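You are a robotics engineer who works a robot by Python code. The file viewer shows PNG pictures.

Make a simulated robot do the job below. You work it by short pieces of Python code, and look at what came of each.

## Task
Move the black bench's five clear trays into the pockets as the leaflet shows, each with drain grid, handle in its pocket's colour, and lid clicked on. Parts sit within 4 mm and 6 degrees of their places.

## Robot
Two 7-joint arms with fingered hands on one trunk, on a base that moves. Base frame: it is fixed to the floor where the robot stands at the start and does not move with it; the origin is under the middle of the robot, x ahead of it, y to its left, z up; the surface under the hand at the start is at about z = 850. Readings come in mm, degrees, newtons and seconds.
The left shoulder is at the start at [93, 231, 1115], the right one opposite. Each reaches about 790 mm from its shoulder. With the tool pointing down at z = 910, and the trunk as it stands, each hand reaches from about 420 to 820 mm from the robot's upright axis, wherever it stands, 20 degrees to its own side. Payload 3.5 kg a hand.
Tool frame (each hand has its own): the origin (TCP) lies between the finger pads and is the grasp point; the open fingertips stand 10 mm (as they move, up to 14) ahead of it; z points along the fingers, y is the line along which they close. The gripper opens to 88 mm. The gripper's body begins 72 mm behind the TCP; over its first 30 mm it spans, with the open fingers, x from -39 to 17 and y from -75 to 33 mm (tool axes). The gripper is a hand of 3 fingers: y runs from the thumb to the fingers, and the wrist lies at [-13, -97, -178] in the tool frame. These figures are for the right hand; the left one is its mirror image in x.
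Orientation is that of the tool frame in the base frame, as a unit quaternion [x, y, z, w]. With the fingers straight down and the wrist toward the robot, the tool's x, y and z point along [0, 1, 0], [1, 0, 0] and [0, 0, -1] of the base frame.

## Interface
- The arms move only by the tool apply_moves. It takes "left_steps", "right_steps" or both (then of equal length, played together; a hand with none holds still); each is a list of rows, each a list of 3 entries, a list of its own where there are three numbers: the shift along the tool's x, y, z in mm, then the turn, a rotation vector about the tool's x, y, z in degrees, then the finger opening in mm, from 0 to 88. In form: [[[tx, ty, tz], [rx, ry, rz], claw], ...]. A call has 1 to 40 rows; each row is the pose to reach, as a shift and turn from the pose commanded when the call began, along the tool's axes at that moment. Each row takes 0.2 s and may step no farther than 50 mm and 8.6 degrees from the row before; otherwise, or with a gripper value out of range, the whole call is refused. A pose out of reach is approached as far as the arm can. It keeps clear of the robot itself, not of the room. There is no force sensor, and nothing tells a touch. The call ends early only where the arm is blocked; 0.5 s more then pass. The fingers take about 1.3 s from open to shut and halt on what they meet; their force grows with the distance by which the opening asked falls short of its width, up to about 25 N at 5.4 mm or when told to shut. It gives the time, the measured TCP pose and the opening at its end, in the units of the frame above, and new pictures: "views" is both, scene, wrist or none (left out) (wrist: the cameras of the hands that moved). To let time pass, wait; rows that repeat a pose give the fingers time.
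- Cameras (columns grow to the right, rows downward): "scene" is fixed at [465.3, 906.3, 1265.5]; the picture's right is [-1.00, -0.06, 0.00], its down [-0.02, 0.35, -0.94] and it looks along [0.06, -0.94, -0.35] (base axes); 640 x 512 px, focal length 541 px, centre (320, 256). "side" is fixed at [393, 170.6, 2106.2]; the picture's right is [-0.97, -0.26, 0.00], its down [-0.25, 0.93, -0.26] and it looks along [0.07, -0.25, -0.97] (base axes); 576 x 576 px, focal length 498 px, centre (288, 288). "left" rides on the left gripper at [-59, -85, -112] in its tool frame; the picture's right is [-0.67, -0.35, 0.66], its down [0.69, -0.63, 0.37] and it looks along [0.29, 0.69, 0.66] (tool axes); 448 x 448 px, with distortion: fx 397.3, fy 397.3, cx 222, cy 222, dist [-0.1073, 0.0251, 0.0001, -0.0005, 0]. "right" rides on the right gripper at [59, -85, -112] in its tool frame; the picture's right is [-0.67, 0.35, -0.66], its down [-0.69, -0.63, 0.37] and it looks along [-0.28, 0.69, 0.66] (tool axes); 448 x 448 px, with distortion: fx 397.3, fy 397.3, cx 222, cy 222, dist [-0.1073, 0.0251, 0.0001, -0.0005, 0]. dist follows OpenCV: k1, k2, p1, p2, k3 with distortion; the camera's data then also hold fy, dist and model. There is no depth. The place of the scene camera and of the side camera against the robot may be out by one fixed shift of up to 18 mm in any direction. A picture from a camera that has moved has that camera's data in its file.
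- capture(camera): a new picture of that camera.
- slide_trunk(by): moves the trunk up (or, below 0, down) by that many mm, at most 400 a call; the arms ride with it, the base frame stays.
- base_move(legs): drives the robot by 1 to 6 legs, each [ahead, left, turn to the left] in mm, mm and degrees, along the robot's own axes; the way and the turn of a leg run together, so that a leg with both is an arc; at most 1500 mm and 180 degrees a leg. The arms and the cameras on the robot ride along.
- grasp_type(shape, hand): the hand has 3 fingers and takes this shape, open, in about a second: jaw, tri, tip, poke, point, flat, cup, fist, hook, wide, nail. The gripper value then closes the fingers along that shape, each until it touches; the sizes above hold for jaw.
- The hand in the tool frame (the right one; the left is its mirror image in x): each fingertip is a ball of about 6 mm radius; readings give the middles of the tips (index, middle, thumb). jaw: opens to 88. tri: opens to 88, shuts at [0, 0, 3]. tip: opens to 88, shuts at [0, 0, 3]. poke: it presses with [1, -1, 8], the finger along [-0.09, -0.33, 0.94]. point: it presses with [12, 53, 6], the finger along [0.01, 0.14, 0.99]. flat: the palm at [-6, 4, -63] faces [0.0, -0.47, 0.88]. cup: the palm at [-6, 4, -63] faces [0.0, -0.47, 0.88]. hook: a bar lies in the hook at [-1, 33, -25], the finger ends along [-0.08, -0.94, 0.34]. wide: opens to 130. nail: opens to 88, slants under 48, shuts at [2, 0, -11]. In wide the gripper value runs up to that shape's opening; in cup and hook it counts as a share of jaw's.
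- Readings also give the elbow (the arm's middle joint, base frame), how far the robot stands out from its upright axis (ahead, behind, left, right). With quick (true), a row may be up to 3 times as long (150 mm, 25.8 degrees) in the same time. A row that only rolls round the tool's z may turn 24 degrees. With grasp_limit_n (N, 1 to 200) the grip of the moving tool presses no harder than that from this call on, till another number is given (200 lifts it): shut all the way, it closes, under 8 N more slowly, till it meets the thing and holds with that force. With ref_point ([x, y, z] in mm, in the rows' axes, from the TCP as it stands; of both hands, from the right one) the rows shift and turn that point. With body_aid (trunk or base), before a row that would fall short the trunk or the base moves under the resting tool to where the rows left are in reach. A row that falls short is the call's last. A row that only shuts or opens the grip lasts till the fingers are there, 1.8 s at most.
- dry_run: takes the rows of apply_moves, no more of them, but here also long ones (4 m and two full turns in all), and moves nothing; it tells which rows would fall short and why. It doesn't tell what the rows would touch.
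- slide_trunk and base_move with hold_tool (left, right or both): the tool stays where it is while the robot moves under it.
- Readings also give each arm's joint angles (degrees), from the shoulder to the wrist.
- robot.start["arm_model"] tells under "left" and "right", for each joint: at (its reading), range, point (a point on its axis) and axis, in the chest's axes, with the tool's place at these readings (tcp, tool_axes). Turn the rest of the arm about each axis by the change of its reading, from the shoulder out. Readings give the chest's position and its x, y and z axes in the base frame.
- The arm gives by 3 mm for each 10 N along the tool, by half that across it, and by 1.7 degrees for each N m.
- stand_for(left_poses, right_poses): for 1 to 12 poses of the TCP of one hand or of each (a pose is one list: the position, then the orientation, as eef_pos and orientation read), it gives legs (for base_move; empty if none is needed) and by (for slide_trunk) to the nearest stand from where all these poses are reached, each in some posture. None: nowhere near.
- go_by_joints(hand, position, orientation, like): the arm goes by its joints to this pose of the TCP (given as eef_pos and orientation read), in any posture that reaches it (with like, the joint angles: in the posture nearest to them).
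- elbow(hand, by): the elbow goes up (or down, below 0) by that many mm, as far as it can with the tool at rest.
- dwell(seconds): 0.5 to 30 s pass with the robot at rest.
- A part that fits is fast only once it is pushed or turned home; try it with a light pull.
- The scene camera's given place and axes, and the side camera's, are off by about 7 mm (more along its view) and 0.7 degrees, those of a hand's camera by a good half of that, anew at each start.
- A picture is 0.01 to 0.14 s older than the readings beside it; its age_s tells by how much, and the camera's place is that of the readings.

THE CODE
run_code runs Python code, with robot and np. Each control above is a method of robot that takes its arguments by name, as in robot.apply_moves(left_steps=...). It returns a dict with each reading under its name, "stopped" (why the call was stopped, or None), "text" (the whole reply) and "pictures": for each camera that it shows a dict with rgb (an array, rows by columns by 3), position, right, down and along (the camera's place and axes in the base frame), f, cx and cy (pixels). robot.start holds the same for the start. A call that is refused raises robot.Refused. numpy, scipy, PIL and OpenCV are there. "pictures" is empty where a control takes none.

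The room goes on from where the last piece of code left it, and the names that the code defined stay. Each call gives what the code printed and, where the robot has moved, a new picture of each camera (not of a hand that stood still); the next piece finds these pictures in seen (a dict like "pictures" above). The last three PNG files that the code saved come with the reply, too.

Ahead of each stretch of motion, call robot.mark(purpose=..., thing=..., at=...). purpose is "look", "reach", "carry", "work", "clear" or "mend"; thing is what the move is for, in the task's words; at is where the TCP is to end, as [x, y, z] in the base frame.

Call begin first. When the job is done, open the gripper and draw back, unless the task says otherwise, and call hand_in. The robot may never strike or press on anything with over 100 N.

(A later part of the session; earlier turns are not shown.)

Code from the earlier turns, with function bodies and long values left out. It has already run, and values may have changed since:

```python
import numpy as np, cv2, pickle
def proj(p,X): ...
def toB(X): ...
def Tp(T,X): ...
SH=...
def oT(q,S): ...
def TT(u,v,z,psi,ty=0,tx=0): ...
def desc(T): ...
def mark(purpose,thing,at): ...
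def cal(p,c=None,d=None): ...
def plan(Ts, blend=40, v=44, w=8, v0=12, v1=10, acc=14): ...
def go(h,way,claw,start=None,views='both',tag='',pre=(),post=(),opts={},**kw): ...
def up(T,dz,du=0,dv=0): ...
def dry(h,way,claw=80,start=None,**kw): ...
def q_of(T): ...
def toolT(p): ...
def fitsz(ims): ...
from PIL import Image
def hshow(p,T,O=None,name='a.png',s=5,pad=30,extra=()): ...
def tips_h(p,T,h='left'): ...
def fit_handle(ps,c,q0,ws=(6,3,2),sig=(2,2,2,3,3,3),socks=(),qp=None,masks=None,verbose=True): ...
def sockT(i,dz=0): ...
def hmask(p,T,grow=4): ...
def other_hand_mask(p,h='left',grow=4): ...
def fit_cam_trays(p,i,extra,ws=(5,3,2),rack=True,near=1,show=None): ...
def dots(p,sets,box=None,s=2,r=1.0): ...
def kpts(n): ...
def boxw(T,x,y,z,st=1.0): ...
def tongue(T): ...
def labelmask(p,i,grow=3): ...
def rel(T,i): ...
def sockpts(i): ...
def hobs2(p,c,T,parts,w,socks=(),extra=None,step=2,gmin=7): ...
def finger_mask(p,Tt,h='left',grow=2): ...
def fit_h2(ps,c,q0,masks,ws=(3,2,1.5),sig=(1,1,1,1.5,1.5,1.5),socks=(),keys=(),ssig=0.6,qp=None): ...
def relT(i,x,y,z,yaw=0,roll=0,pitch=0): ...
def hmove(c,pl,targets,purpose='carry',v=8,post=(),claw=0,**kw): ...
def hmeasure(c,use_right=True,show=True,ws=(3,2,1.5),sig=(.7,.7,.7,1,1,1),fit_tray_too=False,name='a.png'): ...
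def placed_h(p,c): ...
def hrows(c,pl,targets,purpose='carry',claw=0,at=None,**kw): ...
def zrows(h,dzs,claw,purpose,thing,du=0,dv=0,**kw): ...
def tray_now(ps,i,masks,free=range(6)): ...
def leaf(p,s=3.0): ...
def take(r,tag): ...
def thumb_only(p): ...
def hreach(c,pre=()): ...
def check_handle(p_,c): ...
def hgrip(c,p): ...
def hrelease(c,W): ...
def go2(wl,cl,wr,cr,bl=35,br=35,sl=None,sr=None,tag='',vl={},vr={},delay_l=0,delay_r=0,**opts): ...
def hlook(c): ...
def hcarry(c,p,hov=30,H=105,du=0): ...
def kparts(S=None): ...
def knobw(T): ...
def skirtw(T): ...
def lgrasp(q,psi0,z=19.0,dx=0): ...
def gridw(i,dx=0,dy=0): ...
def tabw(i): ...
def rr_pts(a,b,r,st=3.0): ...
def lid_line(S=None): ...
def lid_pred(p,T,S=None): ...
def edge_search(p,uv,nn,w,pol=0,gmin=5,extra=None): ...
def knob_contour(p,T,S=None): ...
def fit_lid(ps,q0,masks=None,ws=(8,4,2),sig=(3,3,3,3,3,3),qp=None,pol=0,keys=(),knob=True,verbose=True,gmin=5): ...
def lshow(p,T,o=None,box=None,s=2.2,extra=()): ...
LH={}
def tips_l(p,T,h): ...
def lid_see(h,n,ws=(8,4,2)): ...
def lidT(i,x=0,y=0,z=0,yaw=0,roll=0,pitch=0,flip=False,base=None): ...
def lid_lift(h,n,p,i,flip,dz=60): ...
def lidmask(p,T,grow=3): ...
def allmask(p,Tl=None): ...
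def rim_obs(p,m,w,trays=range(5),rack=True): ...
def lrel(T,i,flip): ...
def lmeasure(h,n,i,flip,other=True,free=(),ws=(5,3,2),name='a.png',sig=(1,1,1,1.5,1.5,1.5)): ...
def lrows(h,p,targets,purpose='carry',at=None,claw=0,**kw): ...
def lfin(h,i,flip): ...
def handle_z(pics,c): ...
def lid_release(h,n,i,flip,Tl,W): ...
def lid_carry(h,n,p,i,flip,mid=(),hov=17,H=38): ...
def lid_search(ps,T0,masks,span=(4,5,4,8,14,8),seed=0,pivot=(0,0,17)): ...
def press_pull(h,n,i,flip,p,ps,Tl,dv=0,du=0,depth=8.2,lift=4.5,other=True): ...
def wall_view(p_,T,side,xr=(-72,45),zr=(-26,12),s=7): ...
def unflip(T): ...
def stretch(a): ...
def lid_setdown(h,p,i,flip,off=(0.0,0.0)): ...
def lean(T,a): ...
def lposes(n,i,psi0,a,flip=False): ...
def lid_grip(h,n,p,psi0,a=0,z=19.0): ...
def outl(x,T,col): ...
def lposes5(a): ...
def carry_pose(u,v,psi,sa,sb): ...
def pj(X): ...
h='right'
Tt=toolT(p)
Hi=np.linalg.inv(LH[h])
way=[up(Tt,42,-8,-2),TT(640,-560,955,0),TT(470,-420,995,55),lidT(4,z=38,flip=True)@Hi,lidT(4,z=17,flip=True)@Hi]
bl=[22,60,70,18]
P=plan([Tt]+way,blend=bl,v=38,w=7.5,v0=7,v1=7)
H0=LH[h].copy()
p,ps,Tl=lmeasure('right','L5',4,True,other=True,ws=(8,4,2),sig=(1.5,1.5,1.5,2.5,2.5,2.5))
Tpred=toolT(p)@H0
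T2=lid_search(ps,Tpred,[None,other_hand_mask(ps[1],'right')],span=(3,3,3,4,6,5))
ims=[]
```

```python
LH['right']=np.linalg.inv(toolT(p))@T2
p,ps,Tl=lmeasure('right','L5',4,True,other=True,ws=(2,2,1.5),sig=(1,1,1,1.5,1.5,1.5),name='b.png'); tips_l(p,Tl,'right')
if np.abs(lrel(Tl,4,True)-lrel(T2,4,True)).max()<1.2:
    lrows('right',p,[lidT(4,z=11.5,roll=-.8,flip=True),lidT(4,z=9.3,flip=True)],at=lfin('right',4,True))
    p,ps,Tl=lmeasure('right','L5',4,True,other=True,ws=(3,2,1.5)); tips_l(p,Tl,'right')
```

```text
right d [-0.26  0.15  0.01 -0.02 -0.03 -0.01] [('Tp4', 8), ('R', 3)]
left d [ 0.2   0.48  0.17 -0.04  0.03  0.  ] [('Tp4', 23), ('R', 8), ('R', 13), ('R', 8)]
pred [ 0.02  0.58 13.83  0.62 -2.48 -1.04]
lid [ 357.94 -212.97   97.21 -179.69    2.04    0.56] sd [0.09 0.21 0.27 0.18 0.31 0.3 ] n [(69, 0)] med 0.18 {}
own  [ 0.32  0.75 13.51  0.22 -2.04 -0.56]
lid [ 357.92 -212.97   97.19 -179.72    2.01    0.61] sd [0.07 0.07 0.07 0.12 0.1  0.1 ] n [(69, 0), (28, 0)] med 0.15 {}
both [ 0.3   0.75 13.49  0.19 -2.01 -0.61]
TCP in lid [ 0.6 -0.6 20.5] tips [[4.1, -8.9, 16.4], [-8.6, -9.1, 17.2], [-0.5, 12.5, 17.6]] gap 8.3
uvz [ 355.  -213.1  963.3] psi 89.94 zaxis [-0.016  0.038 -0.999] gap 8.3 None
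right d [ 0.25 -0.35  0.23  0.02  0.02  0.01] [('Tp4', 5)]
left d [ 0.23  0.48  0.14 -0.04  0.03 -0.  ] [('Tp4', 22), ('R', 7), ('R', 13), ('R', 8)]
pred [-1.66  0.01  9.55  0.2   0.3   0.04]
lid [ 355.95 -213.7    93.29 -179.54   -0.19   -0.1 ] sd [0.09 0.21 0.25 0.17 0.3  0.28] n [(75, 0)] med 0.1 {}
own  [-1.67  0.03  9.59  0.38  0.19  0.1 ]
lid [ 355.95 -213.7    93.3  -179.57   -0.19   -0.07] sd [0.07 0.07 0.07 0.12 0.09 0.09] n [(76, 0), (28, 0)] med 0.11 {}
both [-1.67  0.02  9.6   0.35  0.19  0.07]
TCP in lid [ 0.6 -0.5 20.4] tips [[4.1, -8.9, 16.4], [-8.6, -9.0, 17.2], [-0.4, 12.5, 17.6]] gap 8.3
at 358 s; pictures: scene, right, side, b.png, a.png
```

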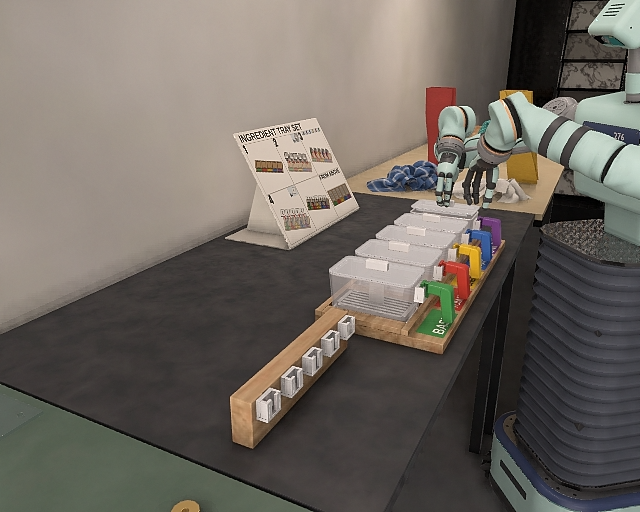

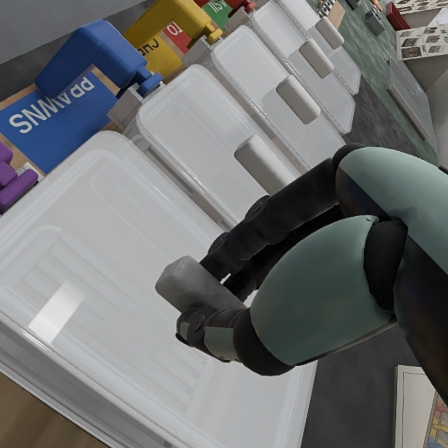

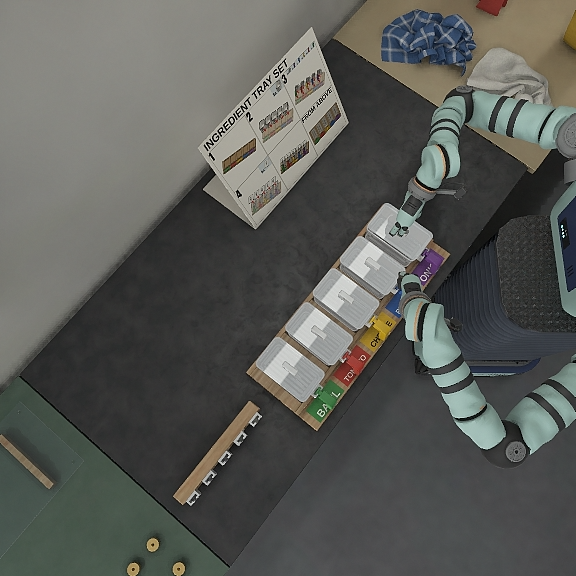

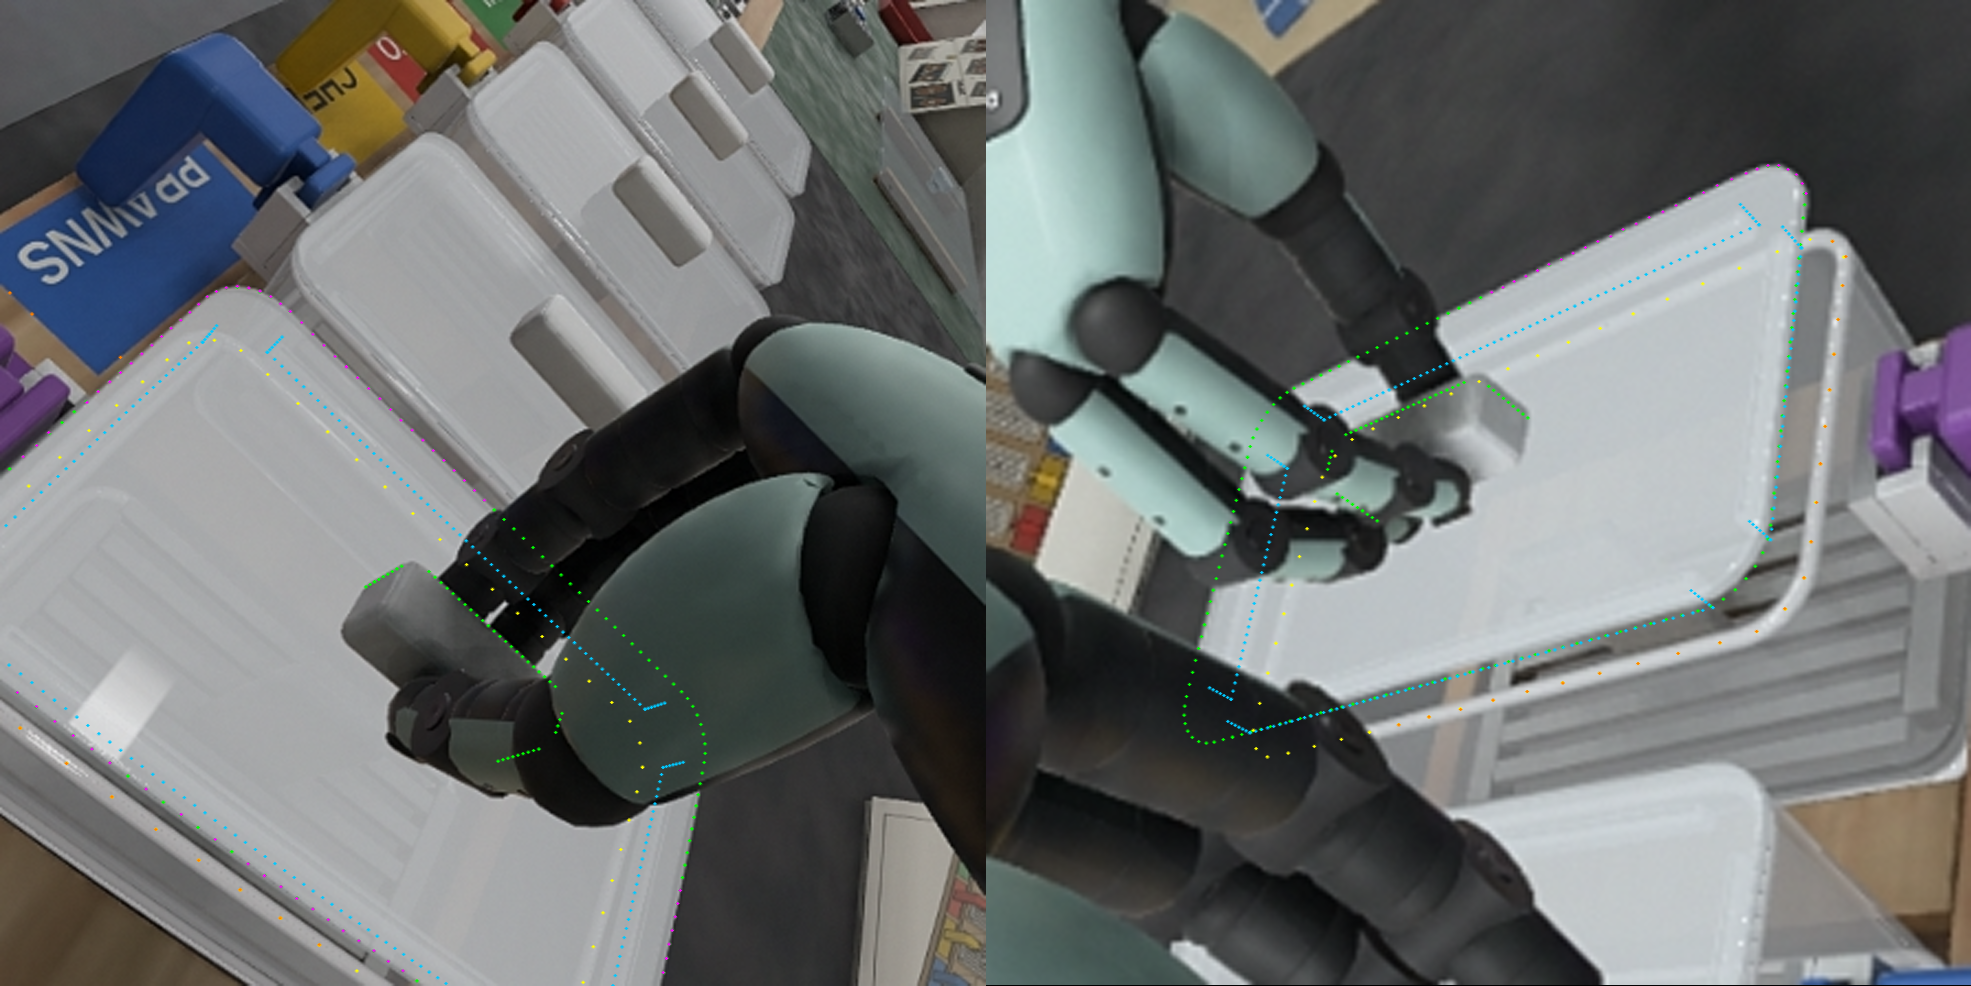

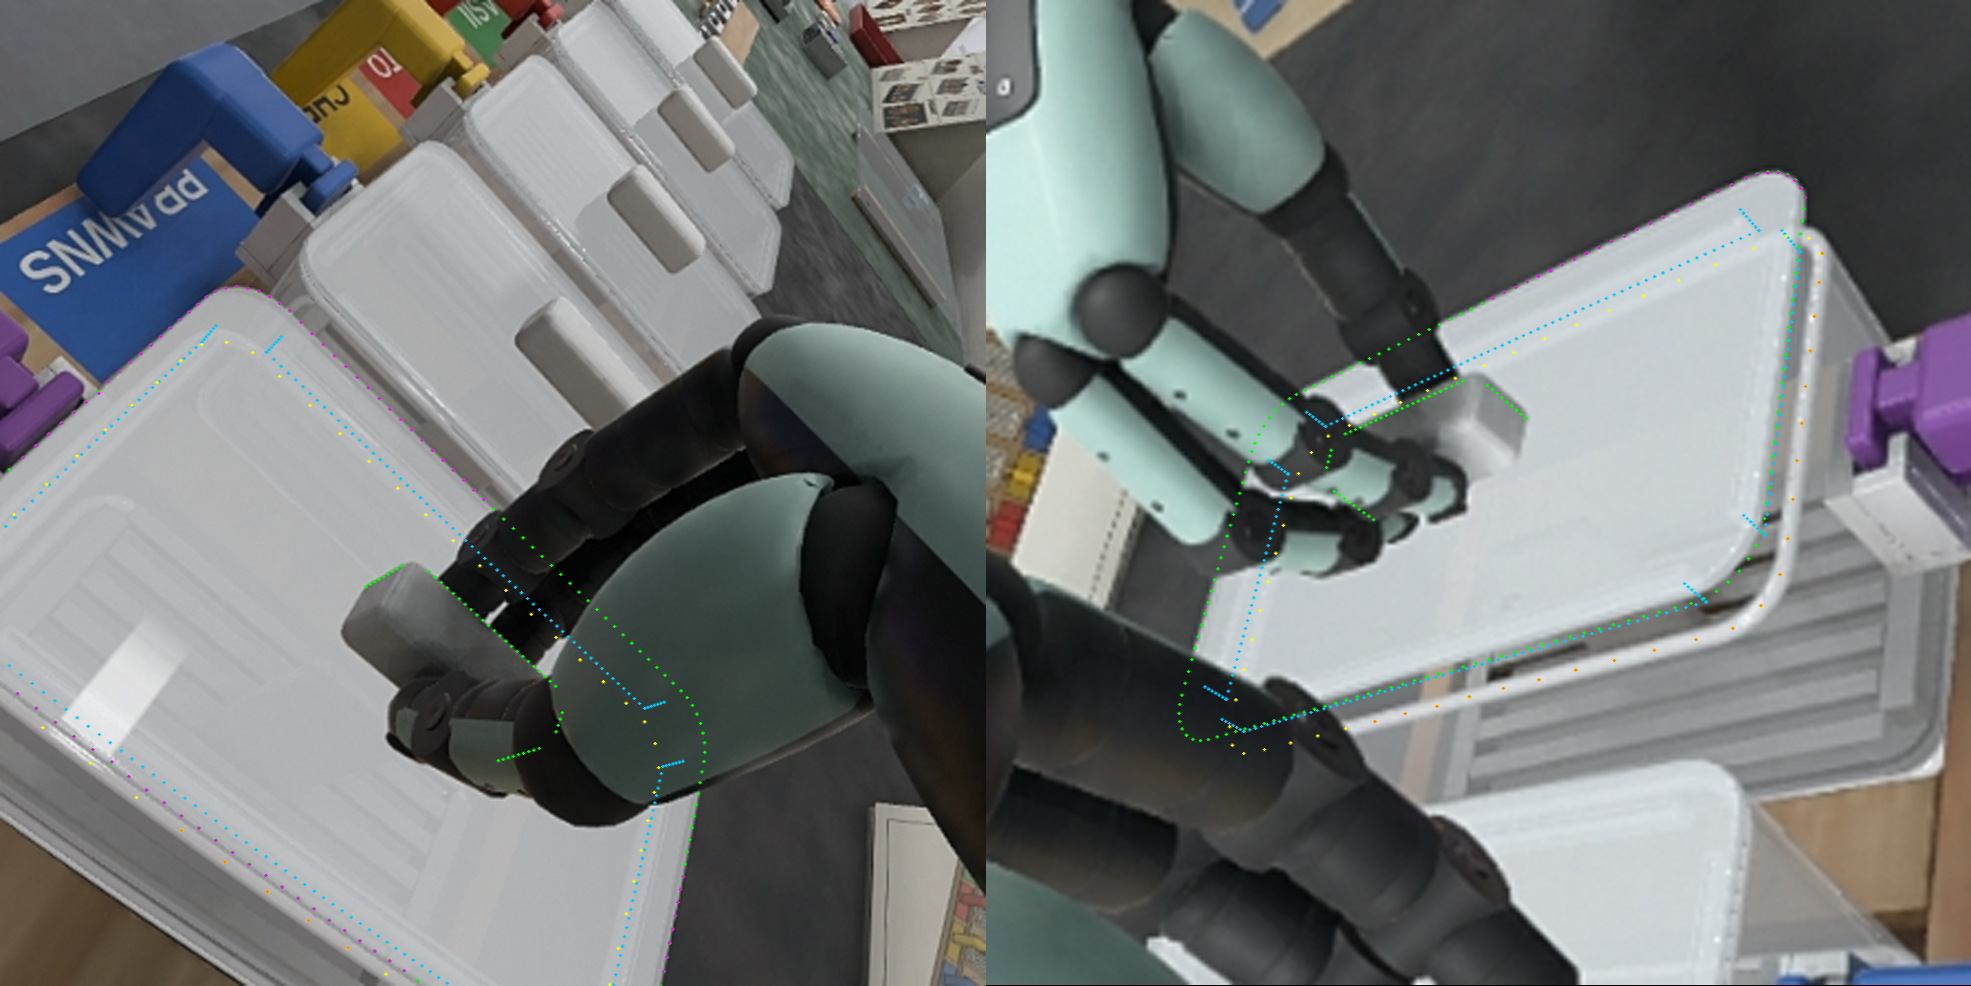

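```python
ims=[]
for x,box in ((p,(0,290,170,448)),(ps[1],(200,120,330,240))):
    g=x['rgb'][box[1]:box[3],box[0]:box[2]].astype(np.float32); s=900/g.shape[0]
    lo,hi=(110,200) if x is p else (110,235)
    g=np.clip((g-lo)/(hi-lo),0,1)*255
    im=cv2.resize(g.astype(np.uint8),None,fx=s,fy=s,interpolation=cv2.INTER_CUBIC)
    for U,c in ((lid_pred(x,Tl)[0],(255,0,0)),(proj(cal(x),kpts('Tp4')[:56]),(255,200,0))):
        for a in U: cv2.circle(im,(int((a[0]-box[0]+.5)*s),int((a[1]-box[1]+.5)*s)),2,c,-1)
    ims.append(im)
Image.fromarray(fitsz(ims)).save('a.png')
```

```text
at 358 s; pictures: a.png
```

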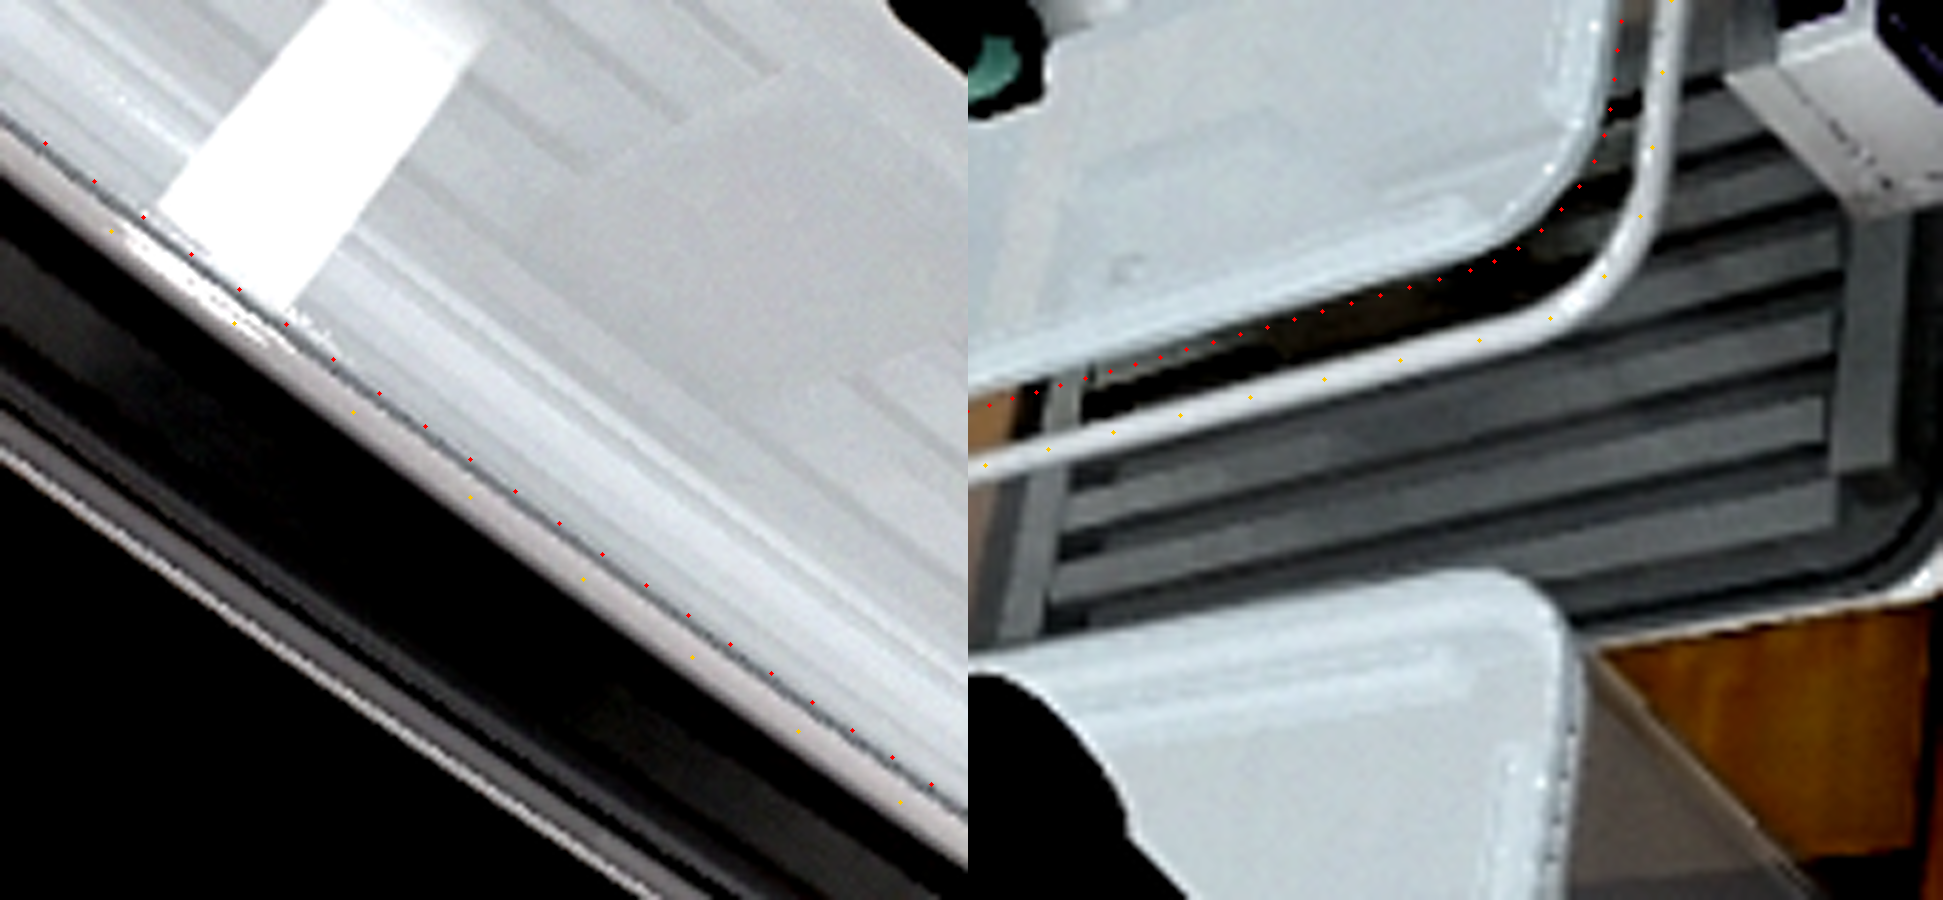

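```python
lid_pred0=lid_pred
def lid_pred(p_,T,S=None):
    uv,nn,vis=lid_pred0(p_,T,S); return uv,nn,(np.ones_like(vis) if ALLV else vis)
ALLV=True
mk=[None,other_hand_mask(ps[1],'right')]
for nm,pp,mm in (('left only',[ps[1]],mk[1:]),('both',ps,mk)):
    q,O=fit_lid(pp,q_of(Tl),masks=mm,ws=(4,3,2),sig=(1,1,1,2,2,2),knob=False,pol=1,gmin=3); print(nm,np.round(lrel(oT(q,SH),4,True),2)); tips_l(p,oT(q,SH),'right')
Tn=oT(q,SH); ALLV=False
ims=[]
for x,box,lo,hi in ((p,(60,110,260,270),90,200),(p,(270,340,340,448),40,200),(ps[1],(120,50,330,220),0,255)):
    g=x['rgb'][box[1]:box[3],box[0]:box[2]].astype(np.float32); s=700/g.shape[0]
    g=np.clip((g-lo)/(hi-lo),0,1)*255
    im=cv2.resize(g.astype(np.uint8),None,fx=s,fy=s,interpolation=cv2.INTER_CUBIC)
    for U,c in ((lid_pred(x,Tl)[0],(255,0,0)),(lid_pred(x,Tn)[0],(0,200,0))):
        for a in U[::2]: cv2.circle(im,(int((a[0]-box[0]+.5)*s),int((a[1]-box[1]+.5)*s)),2,c,-1)
    ims.append(im)
Image.fromarray(fitsz([ims[0],ims[1]])).save('a.png'); Image.fromarray(cv2.resize(ims[2],None,fx=1.6,fy=1.6)).save('b.png')
```

```text
lid [ 356.29 -214.11   93.82 -179.51   -1.17    0.26] sd [0.53 0.86 0.84 0.32 0.26 0.31] n [(84, 0)] med 0.23 {}
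left only [-1.32 -0.38 10.13  0.42  1.17 -0.26]
TCP in lid [ 0.8 -1.3 19.9] tips [[4.3, -9.6, 15.7], [-8.4, -9.7, 16.5], [-0.2, 11.8, 17.2]] gap 8.3
lid [ 356.03 -213.79   93.41 -179.45   -0.41   -0.18] sd [0.06 0.08 0.07 0.14 0.12 0.08] n [(76, 0), (78, 0)] med 0.45 {}
both [-1.59 -0.06  9.71  0.47  0.41  0.18]
TCP in lid [ 0.7 -0.7 20.3] tips [[4.2, -9.1, 16.2], [-8.5, -9.2, 17.1], [-0.3, 12.4, 17.5]] gap 8.3
at 358 s; pictures: a.png, b.png
```

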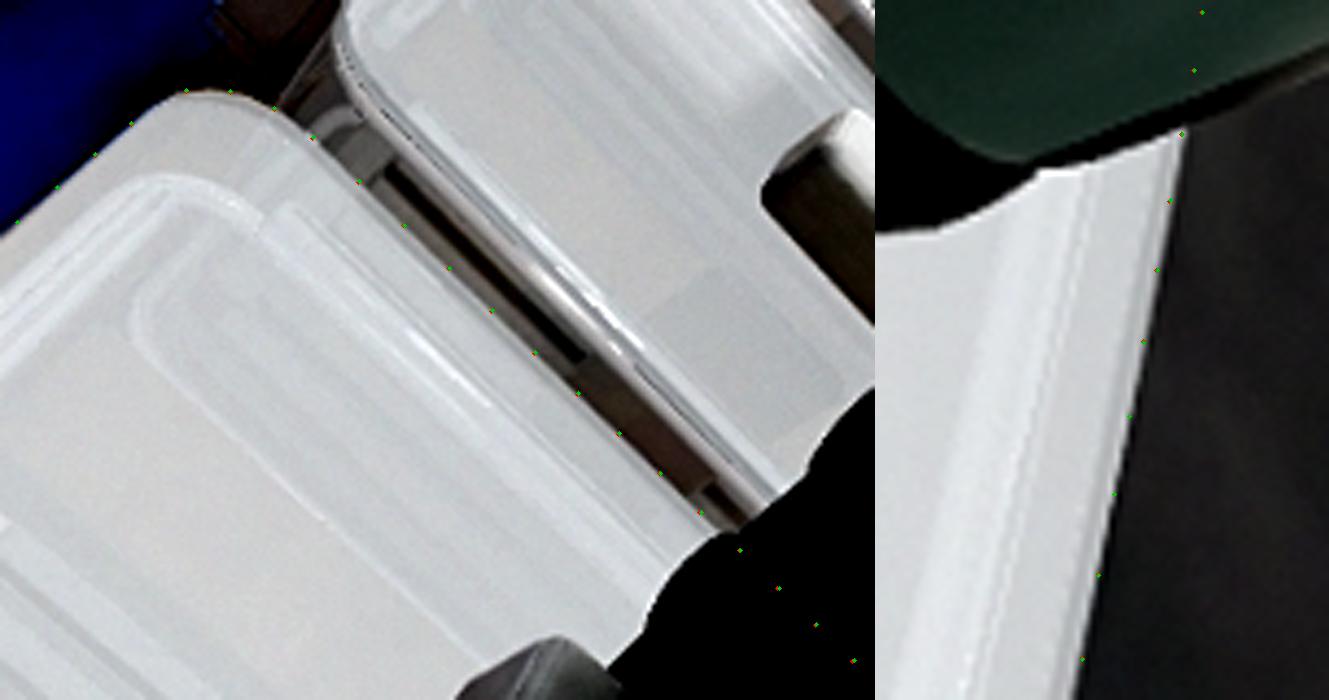

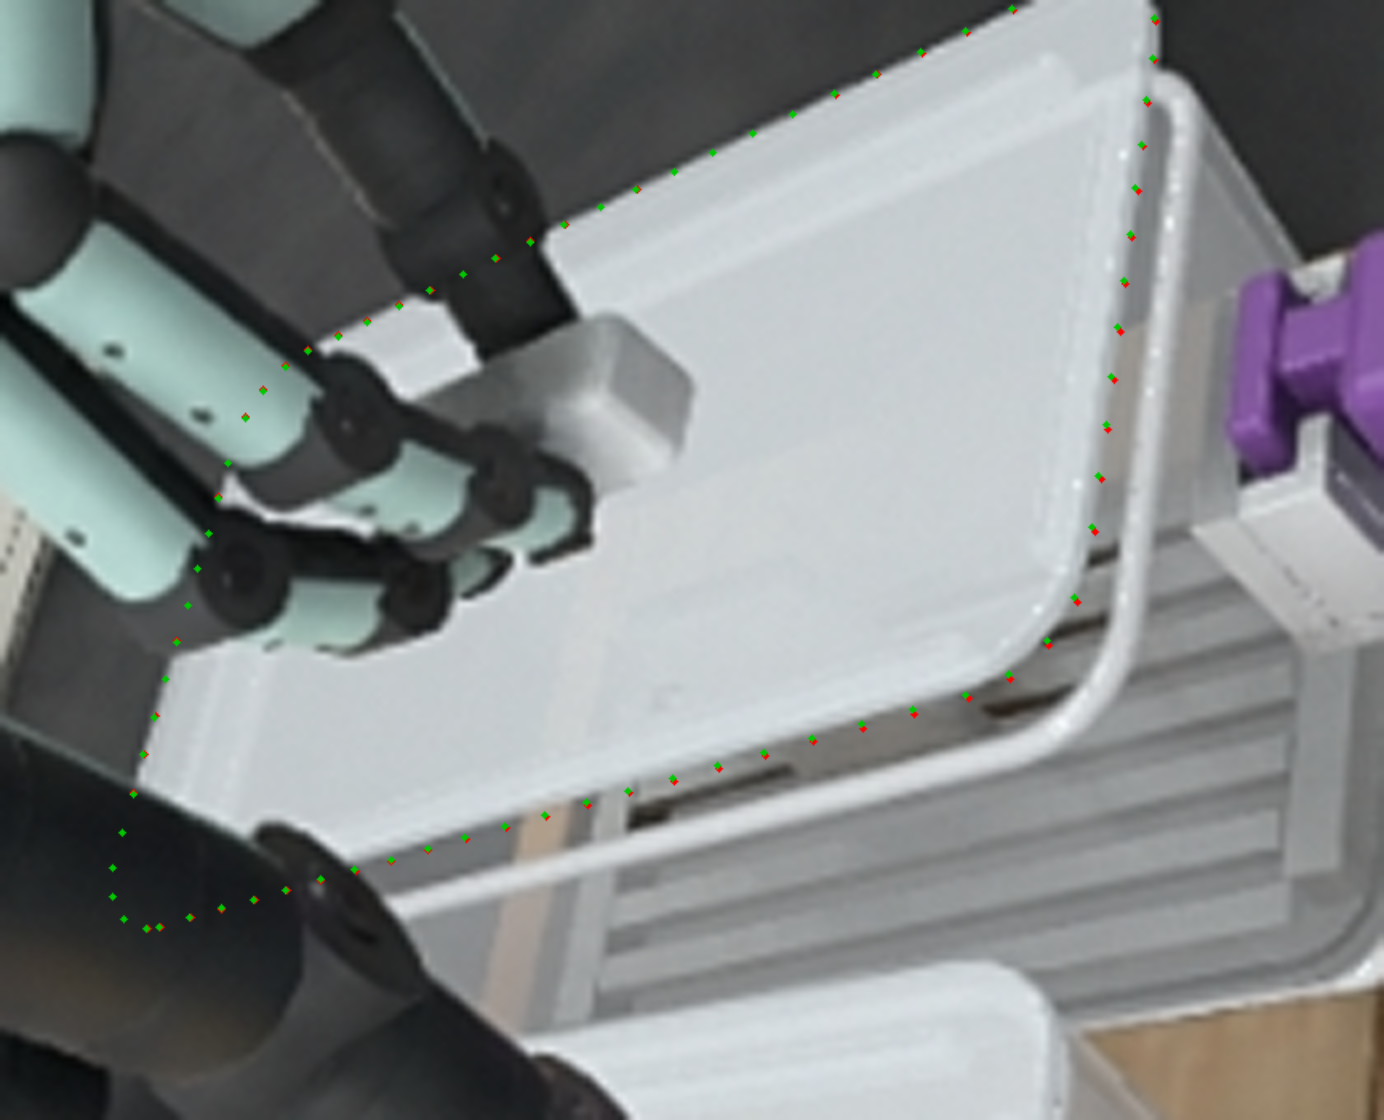

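```python
mR=np.zeros((448,448),bool); yy,xx=np.mgrid[:448,:448]; mR|=(yy>270+0.70*xx)
ALLV=True
q,O=fit_lid(ps,q_of(Tn),masks=[mR,mk[1]],ws=(4,3,2),sig=(1,1,1,2,2,2),knob=False,pol=1,gmin=3); Tn=oT(q,SH); print(np.round(lrel(Tn,4,True),2)); tips_l(p,Tn,'right')
q2,O2=fit_lid(ps,q_of(Tn),masks=[mR,mk[1]],ws=(3,2),sig=(1,1,1,2,2,2),knob=True,pol=1,gmin=3); print('with knob',np.round(lrel(oT(q2,SH),4,True),2))
ALLV=False
ims=[]
for x,box,lo,hi in ((p,(0,290,170,448),110,200),(ps[1],(120,50,330,220),0,255)):
    g=x['rgb'][box[1]:box[3],box[0]:box[2]].astype(np.float32); s=850/g.shape[0]
    g=np.clip((g-lo)/(hi-lo),0,1)*255
    im=cv2.resize(g.astype(np.uint8),None,fx=s,fy=s,interpolation=cv2.INTER_CUBIC)
    for U,c in ((lid_pred(x,Tl)[0],(255,0,0)),(lid_pred(x,Tn)[0],(0,200,0))):
        for a in U[::2]: cv2.circle(im,(int((a[0]-box[0]+.5)*s),int((a[1]-box[1]+.5)*s)),2,c,-1)
    ims.append(im)
Image.fromarray(fitsz(ims)).save('a.png')
```

```text
lid [ 356.01 -214.43   93.38 -179.65   -1.06   -0.12] sd [0.06 0.09 0.06 0.13 0.1  0.07] n [(52, 0), (84, 0)] med 0.19 {}
[-1.61 -0.71  9.68  0.27  1.06  0.12]
TCP in lid [ 0.7 -1.6 20.3] tips [[4.2, -9.9, 16.1], [-8.6, -10.0, 17.0], [-0.4, 11.5, 17.7]] gap 8.3
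lid [ 355.97 -214.42   93.4  -179.65   -1.05   -0.1 ] sd [0.06 0.09 0.06 0.13 0.09 0.07] n [(52, 10), (84, 2)] med 0.19 {}
with knob [-1.64 -0.69  9.7   0.27  1.05  0.1 ]
at 358 s; pictures: a.png
```

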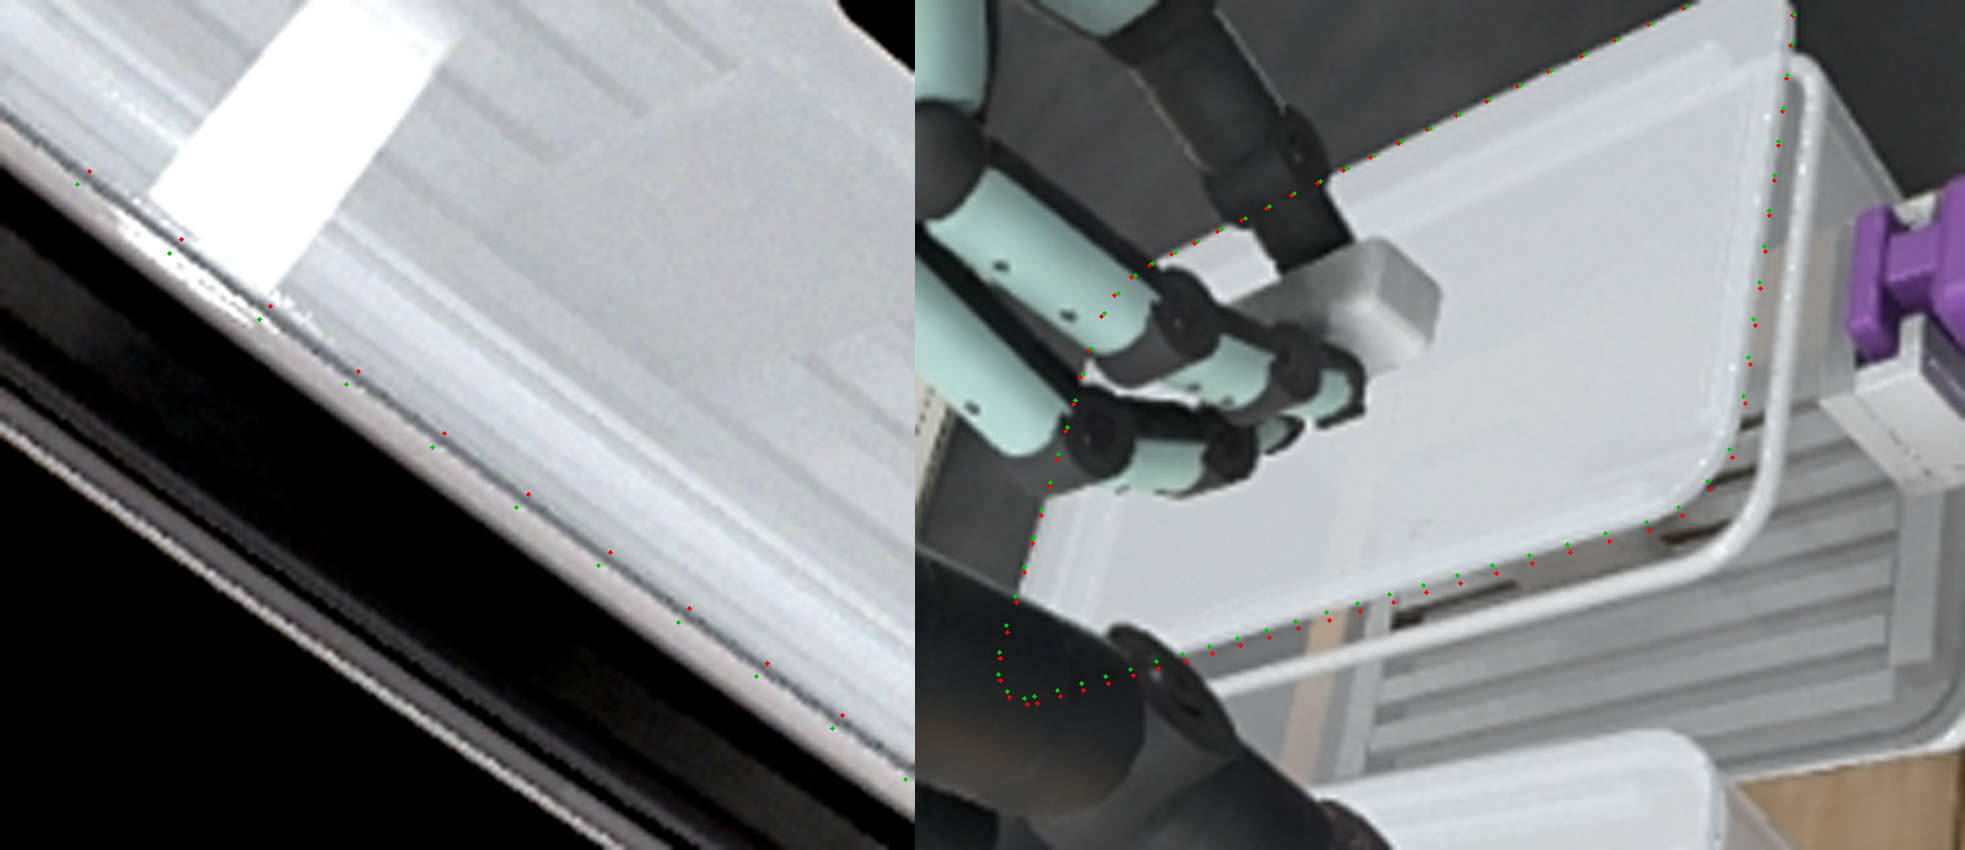

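```python
LH['right']=np.linalg.inv(toolT(p))@Tn; H1=LH['right'].copy()
lrows('right',p,[lidT(4,z=z,flip=True) for z in (9.0,7.6,5.2,2.3,-0.5)])
def meas5(name='a.png',ws=(3,2,2)):
    global ALLV
    p,ps,T=lmeasure('right','L5',4,True,other=True,ws=ws,name=name); return p,ps,T
p,ps,Tl=meas5(); tips_l(p,Tl,'right'); print('if unmoved in the hand',np.round(lrel(toolT(p)@H1,4,True),2))
```

```text
uvz [ 357.3 -212.5  952.9] psi 89.37 zaxis [-0.016  0.017 -1.   ] gap 8.4 None
right d [0. 0. 0. 0. 0. 0.] []
left d [ 0.3   0.44  0.07 -0.04  0.02  0.  ] [('R', 7), ('R', 13), ('R', 8)]
pred [ 0.66 -0.75  0.21 -0.26 -0.19  0.14]
lid [ 358.3  -214.34   84.13  180.22   -0.16   -0.35] sd [0.08 0.2  0.26 0.17 0.32 0.28] n [(75, 0)] med 0.14 {}
own  [ 0.68 -0.62  0.43  0.14  0.16  0.35]
lid [ 358.26 -214.13   83.85  180.12   -0.5    -0.06] sd [0.07 0.07 0.07 0.12 0.09 0.09] n [(76, 0), (28, 0)] med 0.14 {}
both [ 0.65 -0.41  0.15  0.04  0.5   0.06]
TCP in lid [ 0.6 -1.5 20.4] tips [[4.1, -9.7, 16.1], [-8.6, -9.9, 16.9], [-0.4, 11.6, 17.9]] gap 8.4
if unmoved in the hand [ 0.66 -0.75  0.21 -0.26 -0.19  0.14]
at 360 s; pictures: scene, right, side, a.png
```

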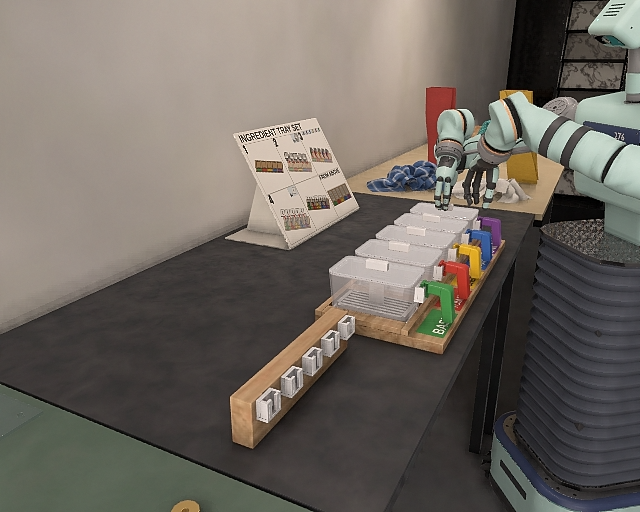

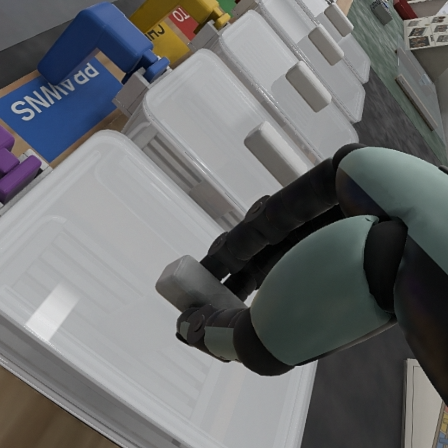

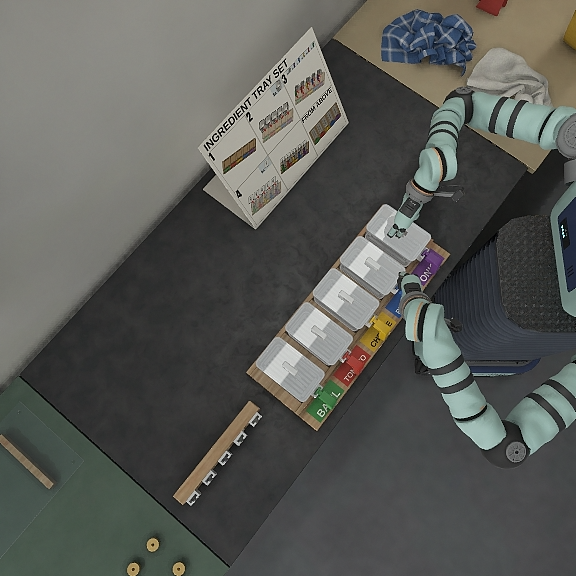

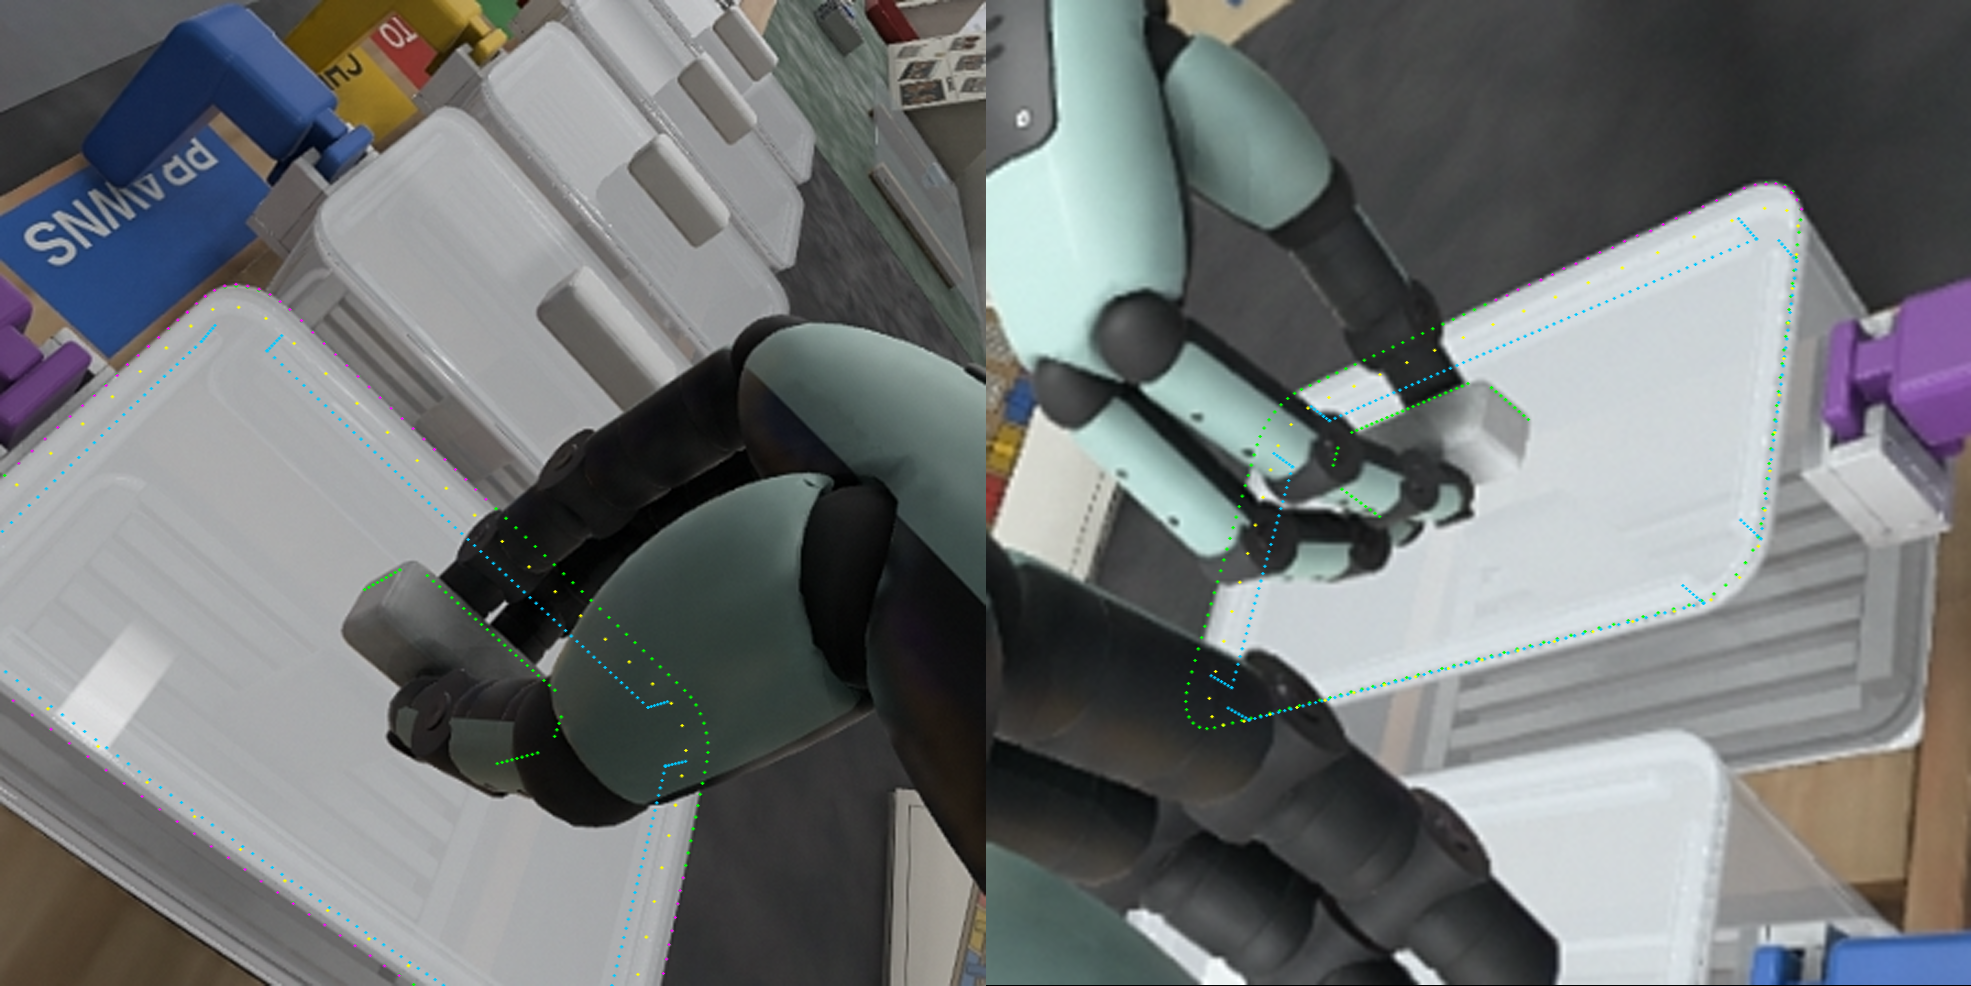

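```python
sB=robot.capture(camera='scene')['pictures']['scene']['rgb'].copy()
p,ps,Tl=press_pull('right','L5',4,True,p,ps,Tl,du=-0.4,dv=0.3,depth=8.2,lift=6.5); tips_l(p,Tl,'right')
s=robot.capture(camera='scene')['pictures']['scene']['rgb']
Image.fromarray(np.hstack([sB[185:265,400:520],s[185:265,400:520]])).resize((1920,640),Image.BICUBIC).save('c.png')
```

```text
handle [ 276.76 -213.91   58.14    0.51    0.77   -2.48] sd [0.09 0.25 0.14 0.47 0.47 0.21] n [58, 122] med 0.39 {}
uvz [ 356.6 -212.9  957.3] psi 89.37 zaxis [-0.014  0.018 -1.   ] gap 8.6 None
right d [0. 0. 0. 0. 0. 0.] []
left d [ 0.27  0.37  0.08 -0.02  0.03  0.07] [('Tp4', 3), ('R', 8), ('R', 13), ('R', 8)]
pred [-0.29 -0.74  4.64  0.09  0.53 -0.01]
lid [ 357.16 -213.96   88.55 -178.65    0.27    1.75] sd [0.09 0.21 0.27 0.17 0.34 0.32] n [(75, 0)] med 0.17 {}
own  [-0.45 -0.24  4.85  1.26 -0.27 -1.75]
lid [ 356.96 -214.08   88.66 -178.86    0.36    2.  ] sd [0.11 0.08 0.09 0.14 0.1  0.12] n [(75, 0), (50, 0)] med 0.34 {}
both [-0.66 -0.35  4.97  1.05 -0.36 -2.  ]
handle [ 276.46 -214.54   60.08    1.88    4.87   -3.72] sd [0.11 0.33 0.17 0.69 0.58 0.23] n [53, 114] med 0.54 {}
handle rose 1.94; if the tray hangs on the lid: 1.89
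TCP in lid [-0.5 -0.8 20.1] tips [[5.6, -9.0, 17.1], [-9.3, -9.7, 16.7], [-0.0, 11.0, 18.2]] gap 8.6
at 362 s; pictures: scene, right, side, a.png, b.png, c.png
```

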